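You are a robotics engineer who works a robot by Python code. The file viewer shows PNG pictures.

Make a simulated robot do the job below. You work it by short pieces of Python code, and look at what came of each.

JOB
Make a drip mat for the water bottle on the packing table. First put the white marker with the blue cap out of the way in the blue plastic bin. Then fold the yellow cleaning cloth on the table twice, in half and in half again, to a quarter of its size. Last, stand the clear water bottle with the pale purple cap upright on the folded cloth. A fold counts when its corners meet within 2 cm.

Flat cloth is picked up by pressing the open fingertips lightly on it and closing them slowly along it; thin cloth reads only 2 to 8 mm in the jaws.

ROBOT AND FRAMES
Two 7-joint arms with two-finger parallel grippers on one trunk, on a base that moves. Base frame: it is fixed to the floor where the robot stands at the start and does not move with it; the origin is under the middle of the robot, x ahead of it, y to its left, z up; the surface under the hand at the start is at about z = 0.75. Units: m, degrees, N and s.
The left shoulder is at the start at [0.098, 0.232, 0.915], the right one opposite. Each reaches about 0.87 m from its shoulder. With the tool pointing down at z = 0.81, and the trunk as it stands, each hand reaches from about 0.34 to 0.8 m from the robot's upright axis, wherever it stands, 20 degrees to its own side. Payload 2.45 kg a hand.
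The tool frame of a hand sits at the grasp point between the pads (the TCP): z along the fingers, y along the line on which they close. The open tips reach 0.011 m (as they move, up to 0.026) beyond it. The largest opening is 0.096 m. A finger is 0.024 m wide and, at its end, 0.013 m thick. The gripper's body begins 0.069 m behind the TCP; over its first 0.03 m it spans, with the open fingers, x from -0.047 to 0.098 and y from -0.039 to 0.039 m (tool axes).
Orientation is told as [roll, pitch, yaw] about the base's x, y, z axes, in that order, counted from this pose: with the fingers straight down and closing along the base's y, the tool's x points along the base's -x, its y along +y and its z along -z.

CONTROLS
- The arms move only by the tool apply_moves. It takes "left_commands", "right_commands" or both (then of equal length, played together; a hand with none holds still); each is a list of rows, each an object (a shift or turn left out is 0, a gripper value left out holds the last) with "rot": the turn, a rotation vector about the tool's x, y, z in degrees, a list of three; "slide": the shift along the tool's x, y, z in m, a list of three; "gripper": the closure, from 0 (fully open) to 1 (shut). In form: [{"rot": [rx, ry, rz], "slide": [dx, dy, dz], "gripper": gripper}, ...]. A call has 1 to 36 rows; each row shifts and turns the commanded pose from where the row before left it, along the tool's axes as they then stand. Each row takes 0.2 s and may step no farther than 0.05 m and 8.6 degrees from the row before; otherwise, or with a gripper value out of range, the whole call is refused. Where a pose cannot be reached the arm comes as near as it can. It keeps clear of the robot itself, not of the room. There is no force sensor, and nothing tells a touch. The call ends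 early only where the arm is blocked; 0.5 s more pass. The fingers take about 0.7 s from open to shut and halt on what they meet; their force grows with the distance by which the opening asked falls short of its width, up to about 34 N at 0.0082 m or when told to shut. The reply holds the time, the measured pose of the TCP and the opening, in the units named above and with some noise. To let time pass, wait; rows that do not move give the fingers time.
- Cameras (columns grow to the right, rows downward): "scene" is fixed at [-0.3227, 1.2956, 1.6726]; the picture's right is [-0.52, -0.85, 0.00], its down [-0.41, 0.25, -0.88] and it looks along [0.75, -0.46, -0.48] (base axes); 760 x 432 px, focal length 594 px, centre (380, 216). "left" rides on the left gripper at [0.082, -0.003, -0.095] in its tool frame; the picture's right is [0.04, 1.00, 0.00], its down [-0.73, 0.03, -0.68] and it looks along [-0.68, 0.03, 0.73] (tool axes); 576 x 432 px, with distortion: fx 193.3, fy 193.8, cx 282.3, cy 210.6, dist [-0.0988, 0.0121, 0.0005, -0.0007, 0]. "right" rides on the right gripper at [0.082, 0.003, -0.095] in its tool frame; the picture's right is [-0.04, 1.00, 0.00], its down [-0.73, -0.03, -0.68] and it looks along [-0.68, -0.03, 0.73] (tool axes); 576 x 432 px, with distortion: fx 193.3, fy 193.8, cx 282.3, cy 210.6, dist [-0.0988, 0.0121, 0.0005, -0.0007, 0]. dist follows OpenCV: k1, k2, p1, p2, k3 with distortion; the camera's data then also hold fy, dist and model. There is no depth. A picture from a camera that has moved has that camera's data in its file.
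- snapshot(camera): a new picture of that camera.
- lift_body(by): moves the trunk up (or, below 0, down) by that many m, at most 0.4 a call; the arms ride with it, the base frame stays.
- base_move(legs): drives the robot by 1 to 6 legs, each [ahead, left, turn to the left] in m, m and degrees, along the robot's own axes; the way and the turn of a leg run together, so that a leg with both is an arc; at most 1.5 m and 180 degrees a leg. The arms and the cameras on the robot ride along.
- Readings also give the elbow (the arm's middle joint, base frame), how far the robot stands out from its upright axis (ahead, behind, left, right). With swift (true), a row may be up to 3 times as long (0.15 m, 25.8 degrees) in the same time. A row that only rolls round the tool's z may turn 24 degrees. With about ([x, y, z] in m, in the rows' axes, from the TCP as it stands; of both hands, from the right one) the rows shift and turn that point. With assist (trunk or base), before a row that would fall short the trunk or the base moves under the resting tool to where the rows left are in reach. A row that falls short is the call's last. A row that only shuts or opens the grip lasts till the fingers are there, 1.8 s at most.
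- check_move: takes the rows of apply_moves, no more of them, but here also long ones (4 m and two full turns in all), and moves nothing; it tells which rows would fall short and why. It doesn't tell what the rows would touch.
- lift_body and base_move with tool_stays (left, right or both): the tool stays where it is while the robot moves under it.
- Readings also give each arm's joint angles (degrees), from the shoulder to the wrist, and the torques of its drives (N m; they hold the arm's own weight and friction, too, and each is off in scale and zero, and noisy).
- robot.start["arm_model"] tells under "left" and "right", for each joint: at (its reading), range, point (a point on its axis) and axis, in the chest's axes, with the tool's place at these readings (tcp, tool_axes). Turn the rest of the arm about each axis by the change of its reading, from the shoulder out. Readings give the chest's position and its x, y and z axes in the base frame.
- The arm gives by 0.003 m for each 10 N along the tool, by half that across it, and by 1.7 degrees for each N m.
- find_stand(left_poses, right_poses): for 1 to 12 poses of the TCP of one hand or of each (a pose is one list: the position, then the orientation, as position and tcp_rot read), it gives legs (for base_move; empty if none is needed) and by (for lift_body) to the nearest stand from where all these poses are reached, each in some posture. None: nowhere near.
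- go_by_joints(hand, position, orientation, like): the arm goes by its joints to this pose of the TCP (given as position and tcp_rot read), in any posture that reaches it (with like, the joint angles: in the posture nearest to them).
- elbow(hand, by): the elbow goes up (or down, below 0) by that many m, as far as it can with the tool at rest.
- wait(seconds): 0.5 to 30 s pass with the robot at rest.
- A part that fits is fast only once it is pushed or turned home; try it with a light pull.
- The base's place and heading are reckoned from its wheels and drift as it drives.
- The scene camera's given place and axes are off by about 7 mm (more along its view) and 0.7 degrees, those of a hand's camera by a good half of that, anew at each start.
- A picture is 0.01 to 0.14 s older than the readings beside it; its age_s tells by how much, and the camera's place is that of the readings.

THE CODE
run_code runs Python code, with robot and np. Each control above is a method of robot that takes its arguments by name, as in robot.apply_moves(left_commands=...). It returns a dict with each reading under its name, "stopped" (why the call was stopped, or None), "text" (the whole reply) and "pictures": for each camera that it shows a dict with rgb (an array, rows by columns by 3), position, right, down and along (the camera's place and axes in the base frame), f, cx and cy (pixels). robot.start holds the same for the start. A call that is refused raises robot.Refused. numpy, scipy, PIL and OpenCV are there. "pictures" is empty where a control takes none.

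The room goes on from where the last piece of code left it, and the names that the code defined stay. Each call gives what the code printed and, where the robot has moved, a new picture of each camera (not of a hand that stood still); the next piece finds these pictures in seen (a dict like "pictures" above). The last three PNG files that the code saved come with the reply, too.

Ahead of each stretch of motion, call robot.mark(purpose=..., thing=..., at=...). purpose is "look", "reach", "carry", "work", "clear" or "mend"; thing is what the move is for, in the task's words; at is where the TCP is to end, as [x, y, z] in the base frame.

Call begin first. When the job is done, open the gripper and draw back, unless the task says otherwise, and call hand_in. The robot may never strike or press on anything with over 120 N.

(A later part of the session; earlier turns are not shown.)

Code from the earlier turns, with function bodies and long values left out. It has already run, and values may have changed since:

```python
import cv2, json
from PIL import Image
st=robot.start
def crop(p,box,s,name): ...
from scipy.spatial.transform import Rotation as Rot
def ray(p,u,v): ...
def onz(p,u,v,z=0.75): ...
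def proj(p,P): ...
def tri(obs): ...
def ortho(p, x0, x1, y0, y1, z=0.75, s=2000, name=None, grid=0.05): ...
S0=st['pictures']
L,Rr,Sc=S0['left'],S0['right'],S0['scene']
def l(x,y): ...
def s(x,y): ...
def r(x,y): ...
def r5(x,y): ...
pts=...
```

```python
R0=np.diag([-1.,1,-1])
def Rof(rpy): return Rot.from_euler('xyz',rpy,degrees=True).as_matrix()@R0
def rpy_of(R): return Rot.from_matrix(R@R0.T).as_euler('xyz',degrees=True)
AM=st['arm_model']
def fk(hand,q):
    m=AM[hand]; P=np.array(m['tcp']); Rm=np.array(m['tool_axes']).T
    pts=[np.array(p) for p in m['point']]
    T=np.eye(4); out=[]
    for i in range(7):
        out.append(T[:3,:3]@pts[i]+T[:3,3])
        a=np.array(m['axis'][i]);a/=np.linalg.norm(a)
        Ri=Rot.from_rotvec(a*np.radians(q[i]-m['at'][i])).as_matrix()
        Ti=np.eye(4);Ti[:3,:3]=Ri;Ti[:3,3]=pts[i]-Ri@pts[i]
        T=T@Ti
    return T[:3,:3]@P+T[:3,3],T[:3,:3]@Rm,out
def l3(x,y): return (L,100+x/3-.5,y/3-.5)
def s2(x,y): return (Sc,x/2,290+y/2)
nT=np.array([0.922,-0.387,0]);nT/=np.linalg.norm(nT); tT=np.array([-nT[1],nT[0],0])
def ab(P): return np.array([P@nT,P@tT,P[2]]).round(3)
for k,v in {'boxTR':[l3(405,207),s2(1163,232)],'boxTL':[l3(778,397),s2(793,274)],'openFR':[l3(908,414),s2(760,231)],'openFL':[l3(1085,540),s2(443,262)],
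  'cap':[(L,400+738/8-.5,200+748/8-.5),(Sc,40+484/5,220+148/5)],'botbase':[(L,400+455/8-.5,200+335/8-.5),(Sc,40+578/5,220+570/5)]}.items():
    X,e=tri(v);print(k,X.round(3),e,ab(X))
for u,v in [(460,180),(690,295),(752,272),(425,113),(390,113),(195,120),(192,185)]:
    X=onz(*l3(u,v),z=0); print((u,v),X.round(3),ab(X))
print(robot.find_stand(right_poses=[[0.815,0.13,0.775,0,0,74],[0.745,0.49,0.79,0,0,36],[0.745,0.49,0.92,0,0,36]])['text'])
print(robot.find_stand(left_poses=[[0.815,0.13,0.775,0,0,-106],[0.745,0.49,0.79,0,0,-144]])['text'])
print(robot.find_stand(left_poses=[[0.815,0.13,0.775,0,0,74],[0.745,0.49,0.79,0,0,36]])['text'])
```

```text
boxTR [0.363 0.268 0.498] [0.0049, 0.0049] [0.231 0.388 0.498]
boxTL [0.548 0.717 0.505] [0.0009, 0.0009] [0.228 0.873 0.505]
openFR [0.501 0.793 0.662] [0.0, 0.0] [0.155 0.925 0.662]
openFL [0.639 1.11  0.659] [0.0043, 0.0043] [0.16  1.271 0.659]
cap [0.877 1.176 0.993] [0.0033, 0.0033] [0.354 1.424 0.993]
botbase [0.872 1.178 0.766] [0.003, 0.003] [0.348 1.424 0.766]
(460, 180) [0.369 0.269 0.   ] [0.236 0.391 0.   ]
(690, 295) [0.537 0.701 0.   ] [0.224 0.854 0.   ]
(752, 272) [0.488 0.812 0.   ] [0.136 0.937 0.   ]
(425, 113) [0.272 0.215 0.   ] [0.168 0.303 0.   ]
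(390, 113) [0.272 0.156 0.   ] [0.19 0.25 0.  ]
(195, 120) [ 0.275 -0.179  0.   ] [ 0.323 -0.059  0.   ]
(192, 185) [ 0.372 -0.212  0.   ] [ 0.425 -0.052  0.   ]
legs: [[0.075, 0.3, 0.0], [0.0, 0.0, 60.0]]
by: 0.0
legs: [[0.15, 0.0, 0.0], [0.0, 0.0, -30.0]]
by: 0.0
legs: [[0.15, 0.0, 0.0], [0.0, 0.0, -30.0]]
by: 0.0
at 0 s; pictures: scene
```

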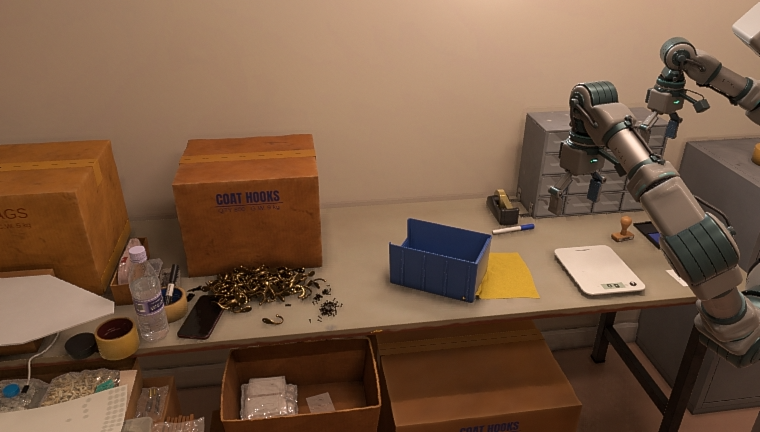

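```python
from scipy.optimize import least_squares
CH_P=np.array(st['chest position'])-np.array([-0.0051,0.0005,0]); CH_R=np.array(st['chest axes']).T
def Rz(d): return Rot.from_euler('z',d,degrees=True).as_matrix()
def chest_at(x,y,h,dz=0): return Rz(h)@CH_P+np.array([x,y,dz]),Rz(h)@CH_R
def fkw(hand,q,ch):
    p,Rm,o=fk(hand,q); return ch[1]@p+ch[0],ch[1]@Rm,[ch[1]@x+ch[0] for x in o]
print(fkw('left',st['left_joint angles'],chest_at(-0.0051,0.0005,0))[0],st['left_position'])
def ik(hand,P,Rm,ch,q0,w=0.0005):
    rg=np.array(AM[hand]['range']); q0=np.clip(np.array(q0,float),rg[:,0]+.01,rg[:,1]-.01)
    def f(q):
        p,Rq,_=fkw(hand,q,ch)
        return np.r_[(p-P)*10,Rot.from_matrix(Rq@Rm.T).as_rotvec(),w*np.radians(q-q0)*10]
    s=least_squares(f,q0,bounds=(rg[:,0],rg[:,1]),x_scale=57,max_nfev=60)
    return s.x,np.linalg.norm(s.fun[:3])/10,np.degrees(np.linalg.norm(s.fun[3:6]))
def xy(a,b,z=0): return a*nT+b*tT+np.array([0,0,z])
for (a,b,h) in [(-0.085,0.55,-22.8),(-0.085,0.6,-22.8),(-0.11,0.55,-12),(0.0,0.35,0),(-0.15,0.6,0)]:
    B=xy(a,b); ch=chest_at(B[0],B[1],h); print('stand',a,b,h,B.round(3))
    for hand,P,yaw in [('right',[0.815,0.13,0.78],74),('right',[0.745,0.49,0.80],36),('right',[0.745,0.49,0.92],36),('left',[0.815,0.13,0.78],-106)]:
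        q,e,er=ik(hand,np.array(P),Rof([0,0,yaw]),ch,st[hand+'_joint angles'])
        print('  ',hand,P,q.round(0),round(e,4),round(er,1))
```

```text
[0.37885182 0.41811995 1.13315719] [0.3837, 0.4213, 1.1282]
stand -0.085 0.55 -22.8 [0.134 0.54  0.   ]
   right [0.815, 0.13, 0.78] [ 145.   10. -147.   84. -104.   28. -172.] 0.0168 48.4
   right [0.745, 0.49, 0.8] [ 120.  -20.  -83.   44.  -90.   96. -172.] 0.0023 3.4
   right [0.745, 0.49, 0.92] [ 130.  -22.  -73.   38.  -90.  103. -172.] 0.0062 8.4
   left [0.815, 0.13, 0.78] [-66. 147.  83.  92.  79. -23. -16.] 0.1349 61.7
stand -0.085 0.6 -22.8 [0.154 0.586 0.   ]
   right [0.815, 0.13, 0.78] [ 145.   16. -147.   86. -109.   29. -172.] 0.0167 49.4
   right [0.745, 0.49, 0.8] [ 120.  -11.  -84.   55.  -87.   98. -172.] 0.0001 0.1
   right [0.745, 0.49, 0.92] [ 128.  -14.  -72.   47.  -90.  108. -172.] 0.0032 4.4
   left [0.815, 0.13, 0.78] [-66. 147.  83.  94.  76. -19. -11.] 0.1713 64.9
stand -0.11 0.55 -12 [0.111 0.55  0.   ]
   right [0.815, 0.13, 0.78] [ 146.   26. -147.   88. -107.   36. -172.] 0.0166 48.2
   right [0.745, 0.49, 0.8] [ 128.   -5. -102.   53.  -69.   89. -172.] 0.0 0.0
   right [0.745, 0.49, 0.92] [ 128.   -9.  -74.   43.  -90.  108. -172.] 0.0025 3.3
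   left [0.815, 0.13, 0.78] [-66. 147.  82.  99.  70. -15. -11.] 0.2458 69.2
stand 0.0 0.35 0 [0.135 0.323 0.   ]
   right [0.815, 0.13, 0.78] [ 141.   30. -124.   94.  -90.   65. -172.] 0.0123 31.4
   right [0.745, 0.49, 0.8] [ 124.  -23.  -96.   31.  -75.   94. -162.] 0.0001 0.1
   right [0.745, 0.49, 0.92] [ 135.  -23.  -90.   27.  -73.   99. -164.] 0.0046 5.4
   left [0.815, 0.13, 0.78] [-66. 147.  83. 104.  77. -22. -26.] 0.146 62.8
stand -0.15 0.6 0 [0.094 0.611 0.   ]
   right [0.815, 0.13, 0.78] [ 149.   49. -147.   90. -116.   47. -172.] 0.0183 53.1
   right [0.745, 0.49, 0.8] [ 138.   20. -119.   73.  -61.   80. -171.] 0.0 0.0
   right [0.745, 0.49, 0.92] [ 136.   19.  -97.   62.  -70.  102. -172.] 0.0 0.0
   left [0.815, 0.13, 0.78] [-66. 147.  82. 109.  59. -10.  -4.] 0.4163 74.5
at 0 s; pictures: none, as the robot has not moved
```

```python
cur=dict(st)
def pose(hand,rd=None):
    rd=rd or cur
    return np.array(rd[hand+'_position'],float),Rof(rd[hand+'_tcp_rot'])
def row(P0,Ra,P1,Rb,g=None):
    d={'slide':[float(v) for v in Ra.T@(np.array(P1)-P0)],'rot':[float(v) for v in np.degrees(Rot.from_matrix(Ra.T@Rb).as_rotvec())]}
    if g is not None: d['gripper']=float(g)
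    return d
P,Ra=pose('right')
for x in [0.72,0.74,0.76,0.78,0.80,0.83]:
    print(x,robot.check_move(right_commands=[row(P,Ra,[x,-0.11,0.78],Rof([0,0,-83]))])['text'],'\n')
```

```text
0.72 every row is in reach 

0.74 every row is in reach 

0.76 right hand would fall short: row 1 (row 1: the arm is stretched; short by 0.031 m and 6.0 degrees; no clear posture reaches the last pose from here; it does with the base 0.1 m ahead and 0.0 to the left; it does with the tool turned by [24.0, -18.0, 0.0] degrees about the base axes; with assist the robot looks for a place from which the rows are in reach) 

0.78 right hand would fall short: row 1 (row 1: the arm is stretched; short by 0.079 m and 14.0 degrees; no clear posture reaches the last pose from here; it does with the base 0.1 m ahead and 0.0 to the left; it does with the tool turned by [4.0, -30.0, 0.0] degrees about the base axes; with assist the robot looks for a place from which the rows are in reach) 

0.8 right hand would fall short: row 1 (row 1: the arm is stretched; short by 0.128 m and 24.0 degrees; no clear posture reaches the last pose from here; it does with the base 0.2 m ahead and 0.0 to the left; it does with the tool turned by [4.0, -30.0, 0.0] degrees about the base axes; with assist the robot looks for a place from which the rows are in reach) 

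0.83 right hand would fall short: row 1 (row 1: the arm is stretched; short by 0.192 m and 33.0 degrees; no clear posture reaches the last pose from here; it does with the base 0.2 m ahead and 0.0 to the left; with assist the robot looks for a place from which the rows are in reach)
at 0 s; pictures: scene
```

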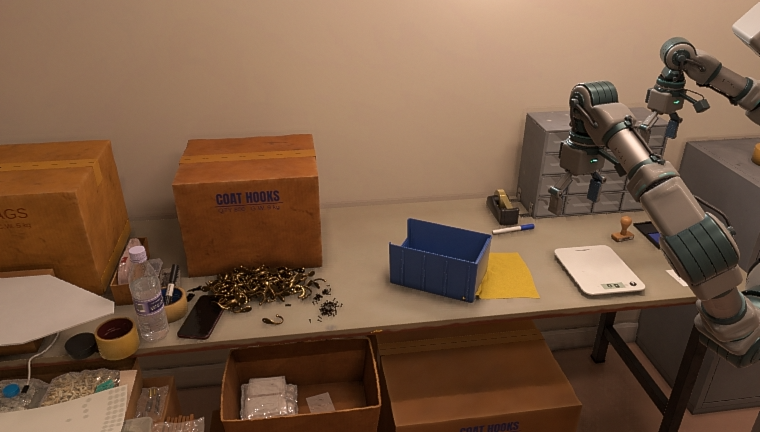

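```python
B=xy(-0.083,0.62); th=-22.7
d=B[:2]-np.array([-0.0051,0.0005]); h=np.radians(th-0.1)
body=(Rz(-(th-0.1)/2-0.1)[:2,:2]@d)/(np.sin(h/2)/(h/2)); print(B,body)
for s_ in np.linspace(0.01,1,8):
    hh=h*s_; c=np.array([-0.0051,0.0005,0])+Rz(np.degrees(hh/2))@np.r_[body*s_*np.sin(hh/2)/(hh/2),0]
    print(round(s_,2),[ab(c+Rz(np.degrees(hh))@np.array([0.28,y,0]))[:2] for y in (0.22,-0.22)])
LOG=[]
def upd(r):
    global cur
    cur=dict(cur); cur.update({k:v for k,v in r.items()}); LOG.append(r)
    return r
robot.mark(purpose='reach',thing='white marker with the blue cap',at=[0.818,0.137,0.78])
r=upd(robot.base_move(legs=[[float(body[0]),float(body[1]),th-0.1]])); print(r['text'])
```

```text
[0.16342601 0.60380538 0.        ] [0.04735555 0.62877257]
0.01 [array([0.167, 0.315]), array([ 0.336, -0.091])]
0.15 [array([0.159, 0.39 ]), array([ 0.305, -0.025])]
0.29 [array([0.155, 0.466]), array([0.277, 0.043])]
0.43 [array([0.155, 0.541]), array([0.253, 0.112])]
0.58 [array([0.16 , 0.617]), array([0.233, 0.183])]
0.72 [array([0.168, 0.692]), array([0.217, 0.255])]
0.86 [array([0.181, 0.766]), array([0.206, 0.327])]
1.0 [array([0.198, 0.84 ]), array([0.198, 0.4  ])]
t: 4.0
left_position: [0.6934, 0.8382, 1.1274]
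left_tcp_rot: [-0.1, 0.1, -22.7]
left_finger_gap: 0.096
left_joint angles: [26.9, 138.3, 21.8, 81.2, 139.5, -115.5, 11.0]
left_joint torques: [6.22, 10.49, 5.2, -4.81, -0.06, 0.02, 0.06]
left_elbow: [0.4453, 0.9743, 1.1847]
right_position: [0.6508, 0.3831, 1.1301]
right_tcp_rot: [-0.1, 0.1, -22.7]
right_finger_gap: 0.0961
right_joint angles: [165.3, 0.5, -110.1, 45.1, -38.8, 115.0, -133.4]
right_joint torques: [19.81, 6.42, 4.71, -3.16, 0.07, 0.03, 0.14]
right_elbow: [0.383, 0.2871, 1.186]
trunk travel left (down, up): [-0.09, 0.477]
robot x, y, heading: [0.1749, 0.6012, -22.7]
stands out: [0.576, 0.31, 0.532, 0.294]
chest position: [0.2548, 0.5693, 0.9227]
chest axes: [[0.8522, -0.3582, -0.3813], [0.3865, 0.9223, -0.0026], [0.3526, -0.1452, 0.9244]]
at 4 s; pictures: scene, right, left
```

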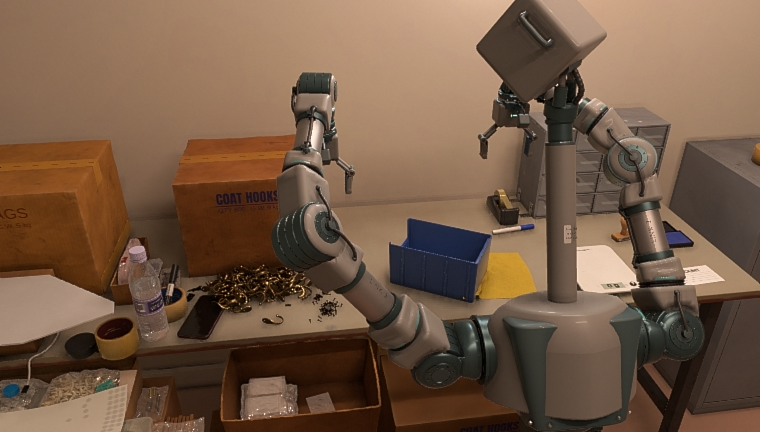

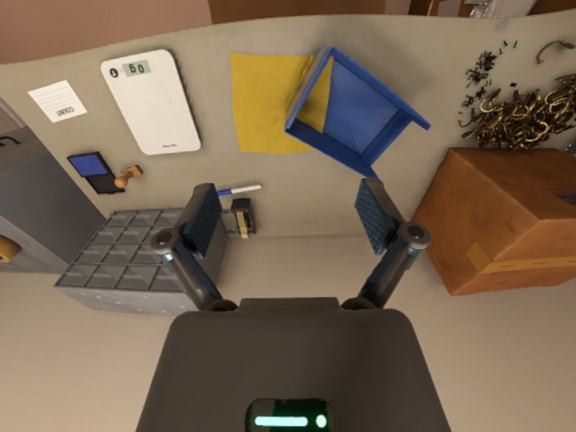

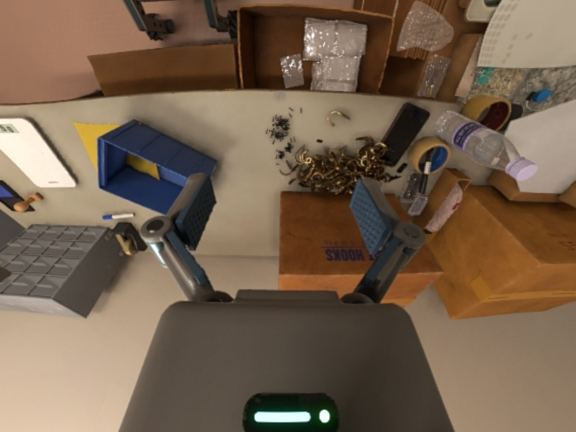

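```python
S1=dict(seen)
crop(S1['right'],(210,30,440,210),5,'c1.png')
crop(S1['left'],(60,105,230,230),7,'c2.png')
def W(a,b,z): return a*nT+b*tT+np.array([0,0,z])
def AB(P): P=np.asarray(P); return np.array([P@nT,P@tT,P[2]])
def orthoT(p,a0,a1,b0,b1,z=0.752,s=2000,name=None,grid=0.05,marks=None):
    As=np.arange(a1,a0,-1/s); Bs=np.arange(b1,b0,-1/s)
    A_,B_=np.meshgrid(As,Bs,indexing='ij')
    P=A_[...,None]*nT+B_[...,None]*tT+np.array([0,0,z])
    uv=proj(p,P).astype(np.float32)
    im=np.ascontiguousarray(cv2.remap(p['rgb'],uv[...,0],uv[...,1],cv2.INTER_CUBIC))
    if grid:
        ov=im.copy()
        for x in np.arange(np.ceil(a0/grid-1e-6)*grid,a1,grid):
            r_=int(round((a1-x)*s)); cv2.line(ov,(0,r_),(im.shape[1],r_),(255,255,255),1)
            for I in (im,ov): cv2.putText(I,f'{x:.2f}',(2,r_-2),0,0.45,(255,0,0),1)
        for y in np.arange(np.ceil(b0/grid-1e-6)*grid,b1,grid):
            c=int(round((b1-y)*s)); cv2.line(ov,(c,0),(c,im.shape[0]),(255,255,255),1)
            for I in (im,ov): cv2.putText(I,f'{y:.2f}',(c+2,12),0,0.45,(255,0,0),1)
        im=cv2.addWeighted(im,0.75,ov,0.25,0)
    for m in marks or []:
        cv2.drawMarker(im,(int((b1-m[1])*s),int((a1-m[0])*s)),(255,0,0),0,14,1)
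    if name: Image.fromarray(im).save(name)
    return im
orthoT(S1['right'],0.28,0.8,0.3,0.95,name='c3.png',s=1800);
```

```text
at 4 s; pictures: c1.png, c2.png, c3.png
```

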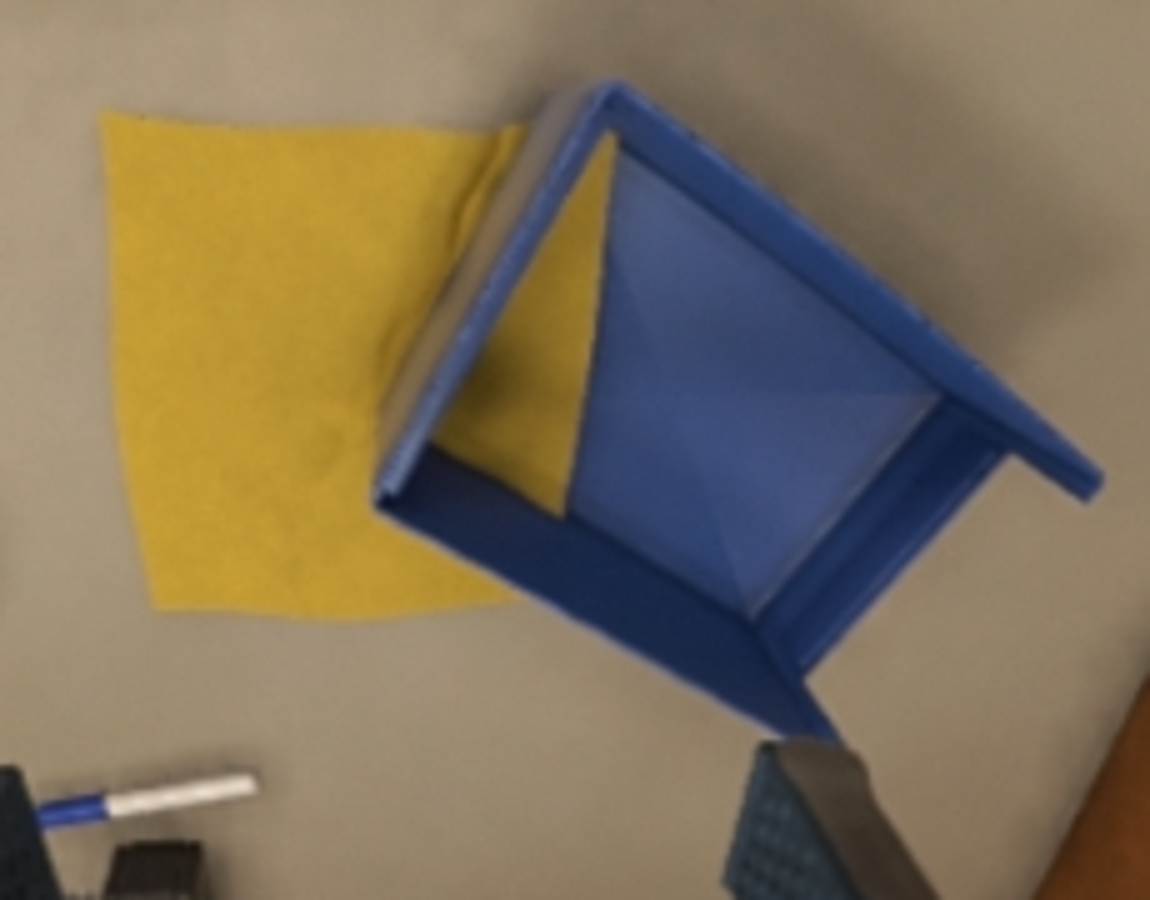

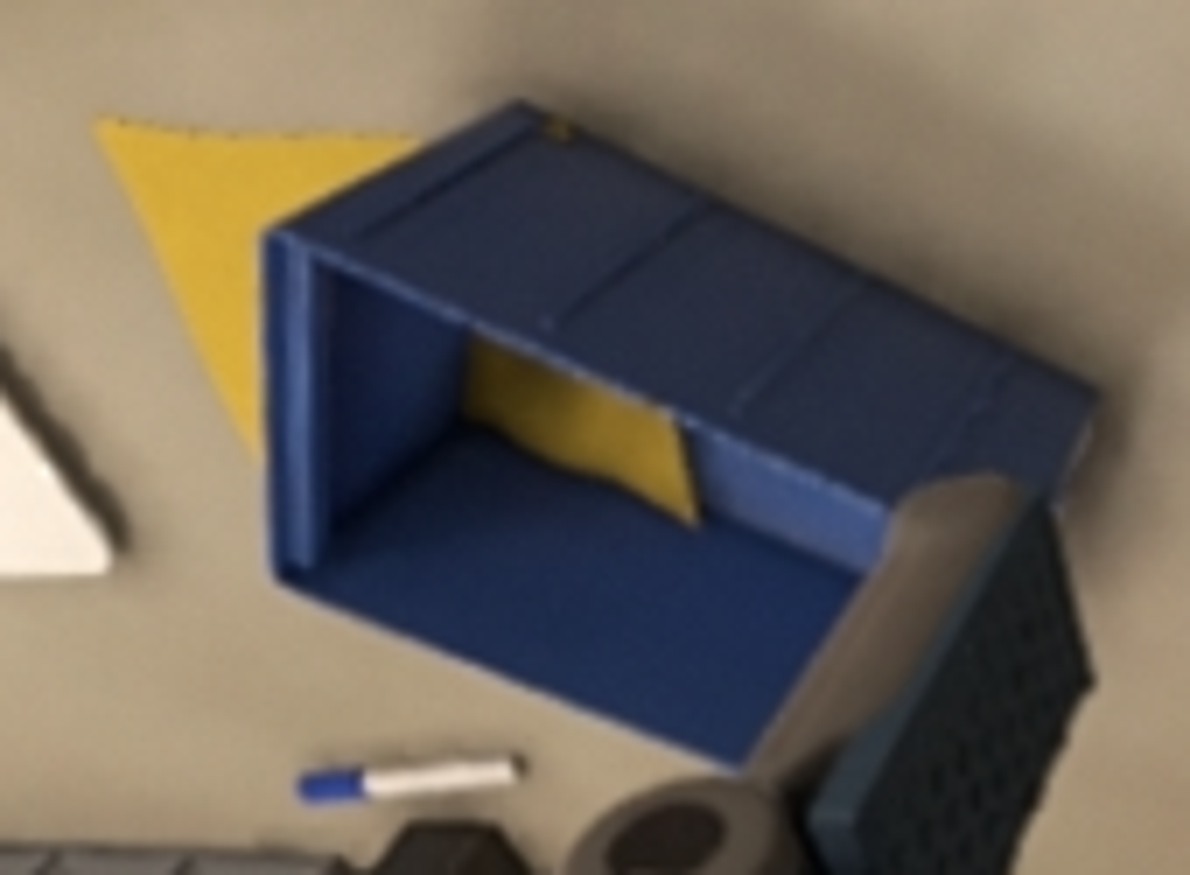

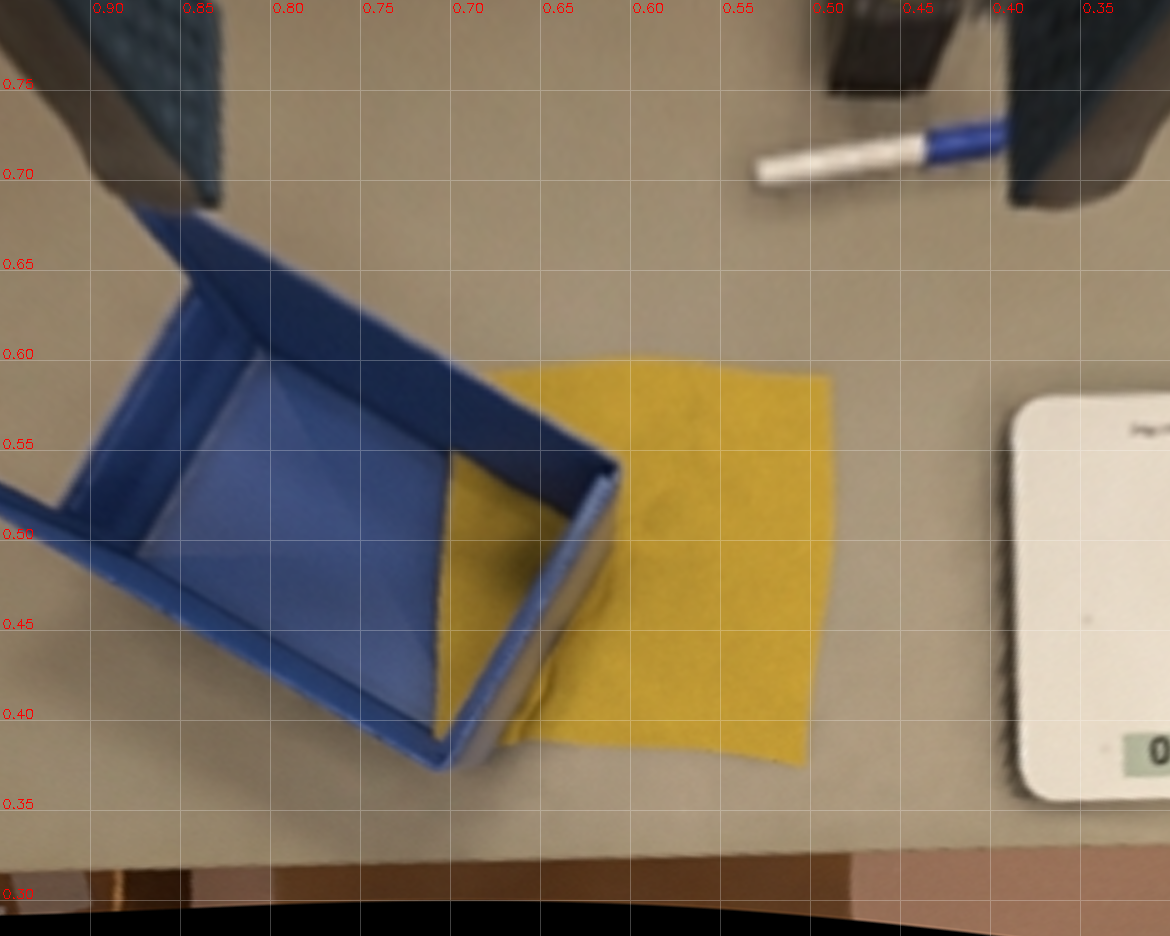

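```python
from scipy.interpolate import PchipInterpolator, CubicSpline
from scipy.spatial.transform import Slerp
HT=np.degrees(np.arctan2(nT[1],nT[0]))
def RT(yaw,lean=0,ldir=0):
    # yaw about the vertical, from the table normal; fingers lean by 'lean' toward table heading ldir
    Rm=Rof([0,0,HT+yaw]); d=Rz(HT+ldir)@np.array([1.,0,0]); ax=np.cross([0,0,-1.],d)
    return Rot.from_rotvec(ax*np.radians(lean)).as_matrix()@Rm
def plan(P0,Ra,g0,wps,vmax=0.04,wmax=7.5,n=None,ease=True):
    # wps: list of (P,R,g); returns list of (P,R,g) per row, through a smooth curve
    Ps=np.array([P0]+[w[0] for w in wps],float); Rs=[Ra]+[w[1] for w in wps]
    gs=[g0]
    for w in wps: gs.append(gs[-1] if w[2] is None else w[2])
    seg=[max(np.linalg.norm(Ps[i+1]-Ps[i])/vmax,np.degrees(Rot.from_matrix(Rs[i].T@Rs[i+1]).magnitude())/wmax,1e-3) for i in range(len(wps))]
    T=np.r_[0,np.cumsum(seg)]
    Q=np.array([AB(p) for p in Ps]); fp=PchipInterpolator(T,Q); sl=Slerp(T,Rot.from_matrix(Rs))
    N=n or max(2,int(np.ceil(T[-1]))+(2 if ease else 0))
    while True:
        w=np.ones(N)
        if ease and N>=4: w[0]=0.45;w[1]=0.85;w[-1]=0.3;w[-2]=0.7
        u=np.clip(np.cumsum(w)/w.sum()*T[-1],0,T[-1])
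        out=[(W(*fp(x)),sl(x).as_matrix(),float(np.interp(x,T,gs))) for x in u]
        pp=[(np.array(P0),Ra)]+[(o[0],o[1]) for o in out]
        ok=all(np.linalg.norm(pp[i+1][0]-pp[i][0])<0.0495 and np.degrees(Rot.from_matrix(pp[i][1].T@pp[i+1][1]).magnitude())<8.5 for i in range(N))
        if ok or n: return out
        N+=1
def rows_of(P0,Ra,seq):
    rows=[]
    for P1,Rb,g in seq:
        rows.append(row(P0,Ra,P1,Rb,None if g is None else min(1,max(0,g)))); P0,Ra=np.array(P1),Rb
    return rows
G={'left':0.0,'right':0.0}
def show(r):
    print('t',r['t'],'stopped',r['stopped'])
    for h in ('left','right'):
        print(h,AB(r[h+'_position']).round(4),r[h+'_tcp_rot'],'gap',r[h+'_finger_gap'],'q',r[h+'_joint angles'],'elb',AB(r[h+'_elbow']).round(2))
    print('chest',r['chest position'])
def build(left=None,right=None,**kw):
    wp={'left':left,'right':right}; seqs={}
    for h in wp:
        if wp[h]: seqs[h]=plan(*pose(h),G[h],wp[h],**kw)
    N=max(len(s_) for s_ in seqs.values())
    kw2={k:v for k,v in kw.items() if k!='n'}
    for h in seqs:
        if len(seqs[h])<N: seqs[h]=plan(*pose(h),G[h],wp[h],n=N,**kw2)
    return seqs
def run(seqs,check=False,start=None,quiet=False):
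    args={h+'_commands':rows_of(*(start[h] if start and h in start else pose(h)),s_) for h,s_ in seqs.items()}
    if check:
        print(len(list(args.values())[0]),'rows:',robot.check_move(**args)['text']); return
    r=upd(robot.apply_moves(**args))
    for h,s_ in seqs.items():
        if s_[-1][2] is not None: G[h]=s_[-1][2]
        CMD[h]=(np.array(s_[-1][0]),s_[-1][1])
    if not quiet: show(r)
    if r['stopped']: print(r['text'])
    return r
CMD={}
def gof(gap): return 1-gap/0.096
Rm_=RT(-81.4,10,5)
Pm=W(0.707,0.485,0.773)
pre=Pm-0.085*Rm_[:,2]
sq=build(right=[(pre,Rm_,gof(0.04))]); run(sq,check=True)
sq2=build(right=[(pre,Rm_,gof(0.04)),(Pm,Rm_,None)]); run(sq2,check=True)
print(AB(pre))
```

```text
13 rows: every row is in reach
16 rows: every row is in reach
[0.69229607 0.48371357 0.85670866]
at 4 s; pictures: scene
```

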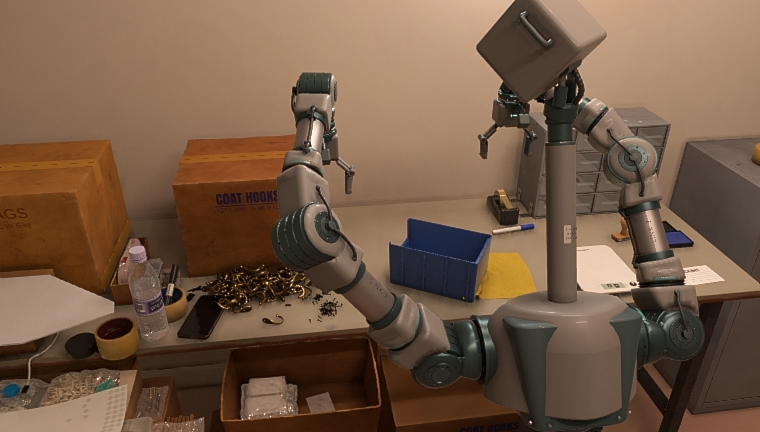

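```python
robot.mark(purpose='reach',thing='white marker with the blue cap',at=[float(v) for v in Pm])
r=run(sq); print(r['pictures'].keys())
```

```text
t 7.3 stopped None
left [0.3137 1.0431 1.129 ] [-0.1, 0.1, -22.7] gap 0.096 q [27.2, 138.3, 21.8, 81.1, 139.5, -115.7, 10.9] elb [0.03 1.07 1.18]
right [0.6948 0.4843 0.8553] [9.8, -0.5, -104.5] gap 0.0399 q [135.3, 5.4, -125.2, 34.2, -53.7, 82.6, -75.9] elb [0.35 0.38 1.03]
chest [0.2557, 0.5687, 0.9198]
dict_keys([])
at 7 s; pictures: scene, right
```

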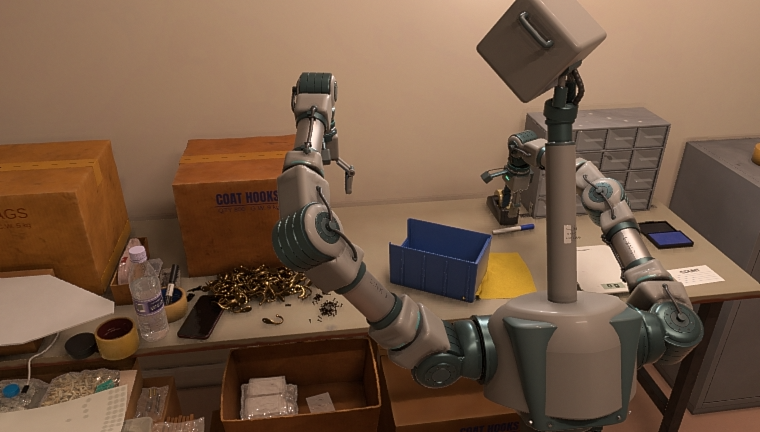

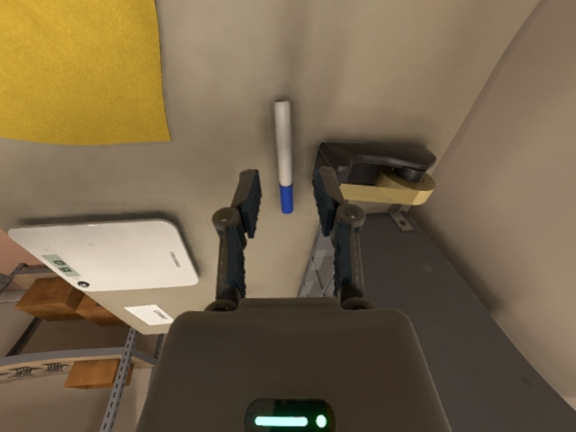

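```python
S2=dict(seen); R2=S2['right']; R1=S1['right']; L1=S1['left']
crop(R2,(150,80,400,260),5,'c1.png')
crop(R1,(140,150,420,270),5,'c2.png')
def ymask(p):
    hsv=cv2.cvtColor(p['rgb'],cv2.COLOR_RGB2HSV).astype(int)
    return ((hsv[...,0]>14)&(hsv[...,0]<34)&(hsv[...,1]>135)&(hsv[...,2]>50))
orthoT(R2,0.45,0.8,0.3,0.7,name='c3.png',s=2500);
```

```text
at 7 s; pictures: c1.png, c2.png, c3.png
```

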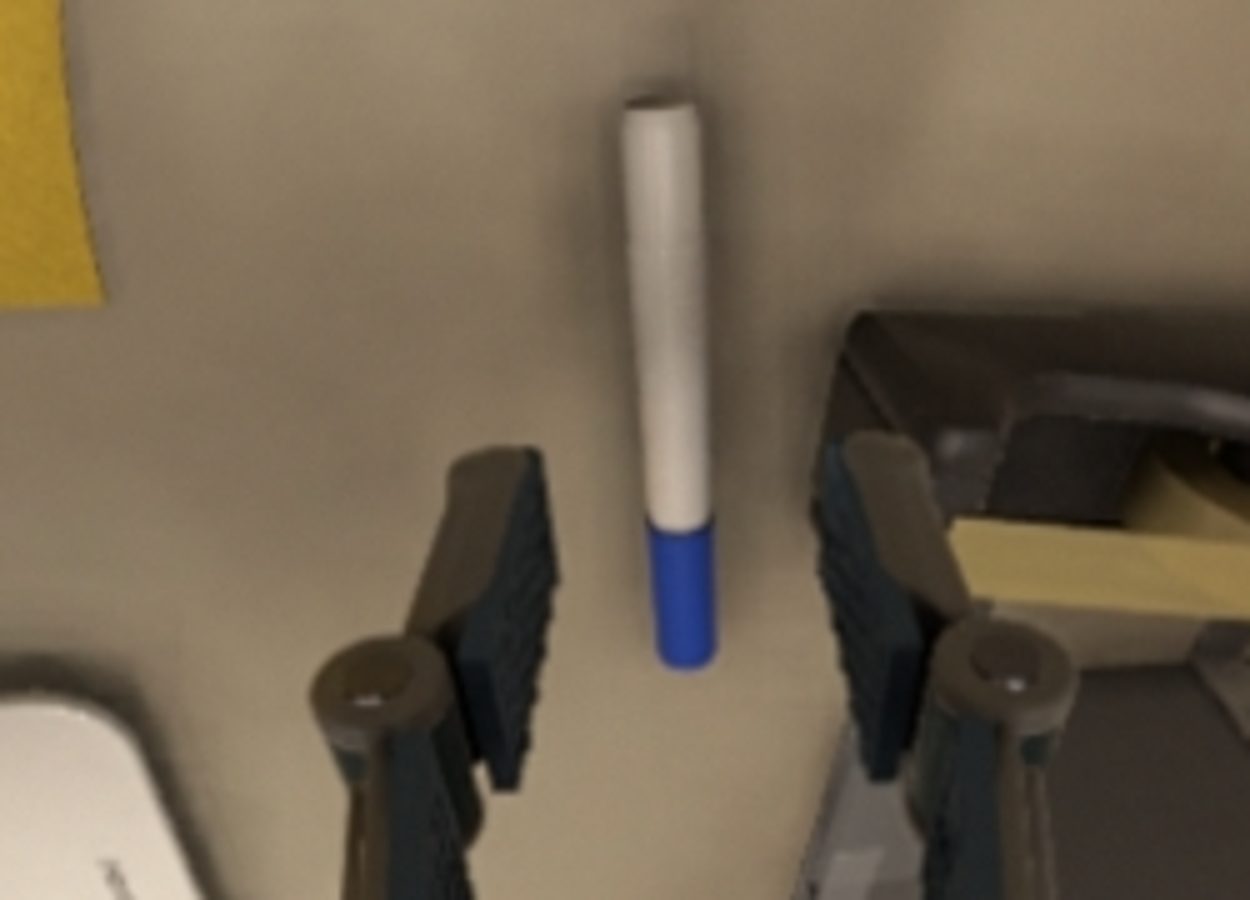

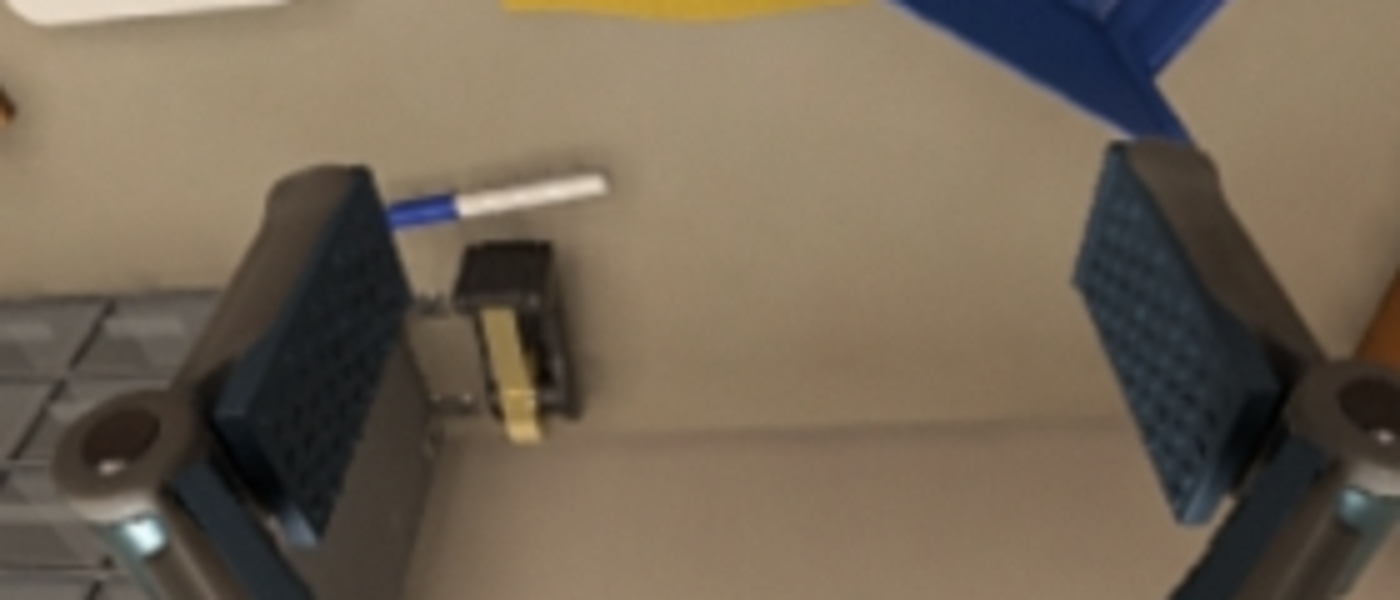

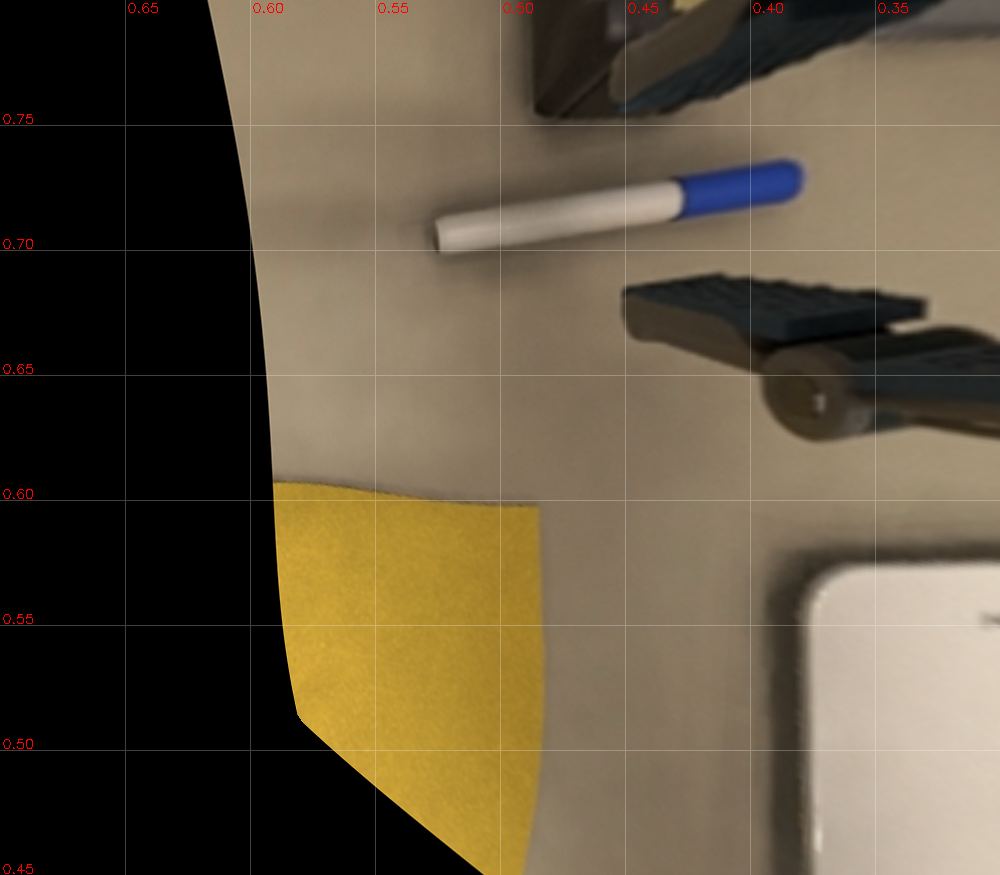

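```python
# nominal mount from the picture data
def mount(p,P,Rm):
    Rc=np.array([p['right'],p['down'],p['along']]).T
    return Rm.T@(np.array(p['position'])-P),Rm.T@Rc
MN={}
for h in ('left','right'):
    print(h,[np.round(m,4) for m in mount(S0[h],*pose(h,st))])
print([np.round(m,4) for m in mount(R2,*pose('right'))])
def nominal(h):
    sg=1 if h=='right' else -1
    al=np.array([-0.6788,-0.0289*sg,0.7338]); rt=np.array([-0.0422*sg,0.9991,0.0]); al/=np.linalg.norm(al); rt-=al*(rt@al); rt/=np.linalg.norm(rt)
    return np.array([0.082,0.003*sg,-0.095]),np.array([rt,np.cross(al,rt),al]).T
def toolcam(h,d=np.zeros(6)):
    t,Rc=nominal(h); Rc=Rc@Rot.from_rotvec(np.radians(d[3:])).as_matrix(); t=t+d[:3]
    p=dict(S0[h]); p.update(position=t,right=Rc[:,0],down=Rc[:,1],along=Rc[:,2]); return p
tc=toolcam('right')
for (u,v),y in [((212.9,182.9),-.048),((361.5,178.1),.048),((221.9,210.5),-.048),((354.5,205.9),.048),((150+539/5-.5,80+449/5-.5),-.02),((150+826/5-.5,80+443/5-.5),.02),((150+560/5-.5,80+578/5-.5),-.02),((150+819/5-.5,80+572/5-.5),.02)]:
    o,d=ray(tc,u,v); print((round(u,1),round(v,1)),(o+d*(y-o[1])/d[1]).round(4))
def c(p,x0,y0,s_): return lambda x,y:(p,x0+x/s_-.5,y0+y/s_-.5)
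a2=c(R2,150,80,5); a1=c(R1,140,150,5); a1b=c(R1,210,30,5); al=c(L1,60,105,7)
for k,v in {'clothFR':[a2(105,304),a1b(154,610)],'tail':[a2(660,100),a1(607,183),al(522,767)],'capstart':[a2(680,522),a1(457,206),al(364,784)],'clothNR':[a1b(102,108),al(93,119)],'disp':[a2(858,313),a1(551,241)]}.items():
    X,e=tri(v); print(k,AB(X).round(4),e, AB(tri(v[:2])[0]).round(4))
```

```text
left [array([ 0.0816, -0.003 , -0.0939]), array([[ 3.950e-02, -7.345e-01, -6.774e-01],
       [ 9.993e-01,  2.850e-02,  2.720e-02],
       [-6.000e-04, -6.781e-01,  7.350e-01]])]
right [array([ 0.0813,  0.0038, -0.0943]), array([[-0.0422, -0.7332, -0.6788],
       [ 0.9991, -0.0296, -0.0302],
       [ 0.002 , -0.6795,  0.7337]])]
[array([ 0.0836,  0.0012, -0.0959]), array([[-3.980e-02, -7.345e-01, -6.775e-01],
       [ 9.992e-01, -2.960e-02, -2.660e-02],
       [-4.000e-04, -6.779e-01,  7.351e-01]])]
(212.9, 182.9) [ 0.0088 -0.048   0.0143]
(361.5, 178.1) [0.0169 0.048  0.002 ]
(221.9, 210.5) [-0.0166 -0.048   0.0139]
(354.5, 205.9) [-0.0048  0.048   0.0013]
(257.3, 169.3) [ 0.004  -0.02    0.0379]
(314.7, 168.1) [0.0213 0.02   0.0074]
(261.5, 195.1) [-0.0236 -0.02    0.0402]
(313.3, 193.9) [0.0034 0.02   0.0051]
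clothFR [0.5951 0.4846 0.745 ] [0.0024, 0.0024] [0.5951 0.4846 0.745 ]
tail [0.7042 0.5287 0.7537] [0.0021, 0.0025, 0.0007] [0.7056 0.5284 0.7506]
capstart [0.7154 0.4364 0.7593] [0.0032, 0.0035, 0.0022] [0.7181 0.4349 0.7546]
clothNR [0.3745 0.5052 0.7547] [0.0015, 0.0015] [0.3745 0.5052 0.7547]
disp [0.7578 0.4849 0.7414] [0.0031, 0.0031] [0.7578 0.4849 0.7414]
at 7 s; pictures: none, as the robot has not moved
```

```python
DC={'left':np.zeros(6),'right':np.zeros(6)}
def fix(p,h,d=None):
    d=DC[h] if d is None else d
    Rc=np.array([p['right'],p['down'],p['along']]).T; U,_,Vt=np.linalg.svd(Rc); Rc=U@Vt
    t,Rn=nominal(h); Rt=Rc@Rn.T
    Rc2=Rc@Rot.from_rotvec(np.radians(d[3:])).as_matrix()
    q=dict(p); q.update(position=np.array(p['position'])+Rt@d[:3],right=Rc2[:,0],down=Rc2[:,1],along=Rc2[:,2]); return q
def tcp_from(p,h):
    Rc=np.array([p['right'],p['down'],p['along']]).T; t,Rn=nominal(h); Rt=Rc@Rn.T
    return np.array(p['position'])-Rt@t,Rt
crop(L1,(140,160,430,270),5,'c1.png')
crop(R2,(0,200,220,310),6,'c2.png')
crop(R1,(20,35,220,215),6,'c3.png')
print(AB(tcp_from(R2,'right')[0]),rpy_of(tcp_from(R2,'right')[1]),AB(pre),rpy_of(Rm_))
```

```text
[0.6929918  0.48576238 0.85577921] [   9.8376465    -0.41626846 -104.33719238] [0.69229607 0.48371357 0.85670866] [   9.98066443   -0.62473458 -104.22427814]
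at 7 s; pictures: c1.png, c2.png, c3.png
```

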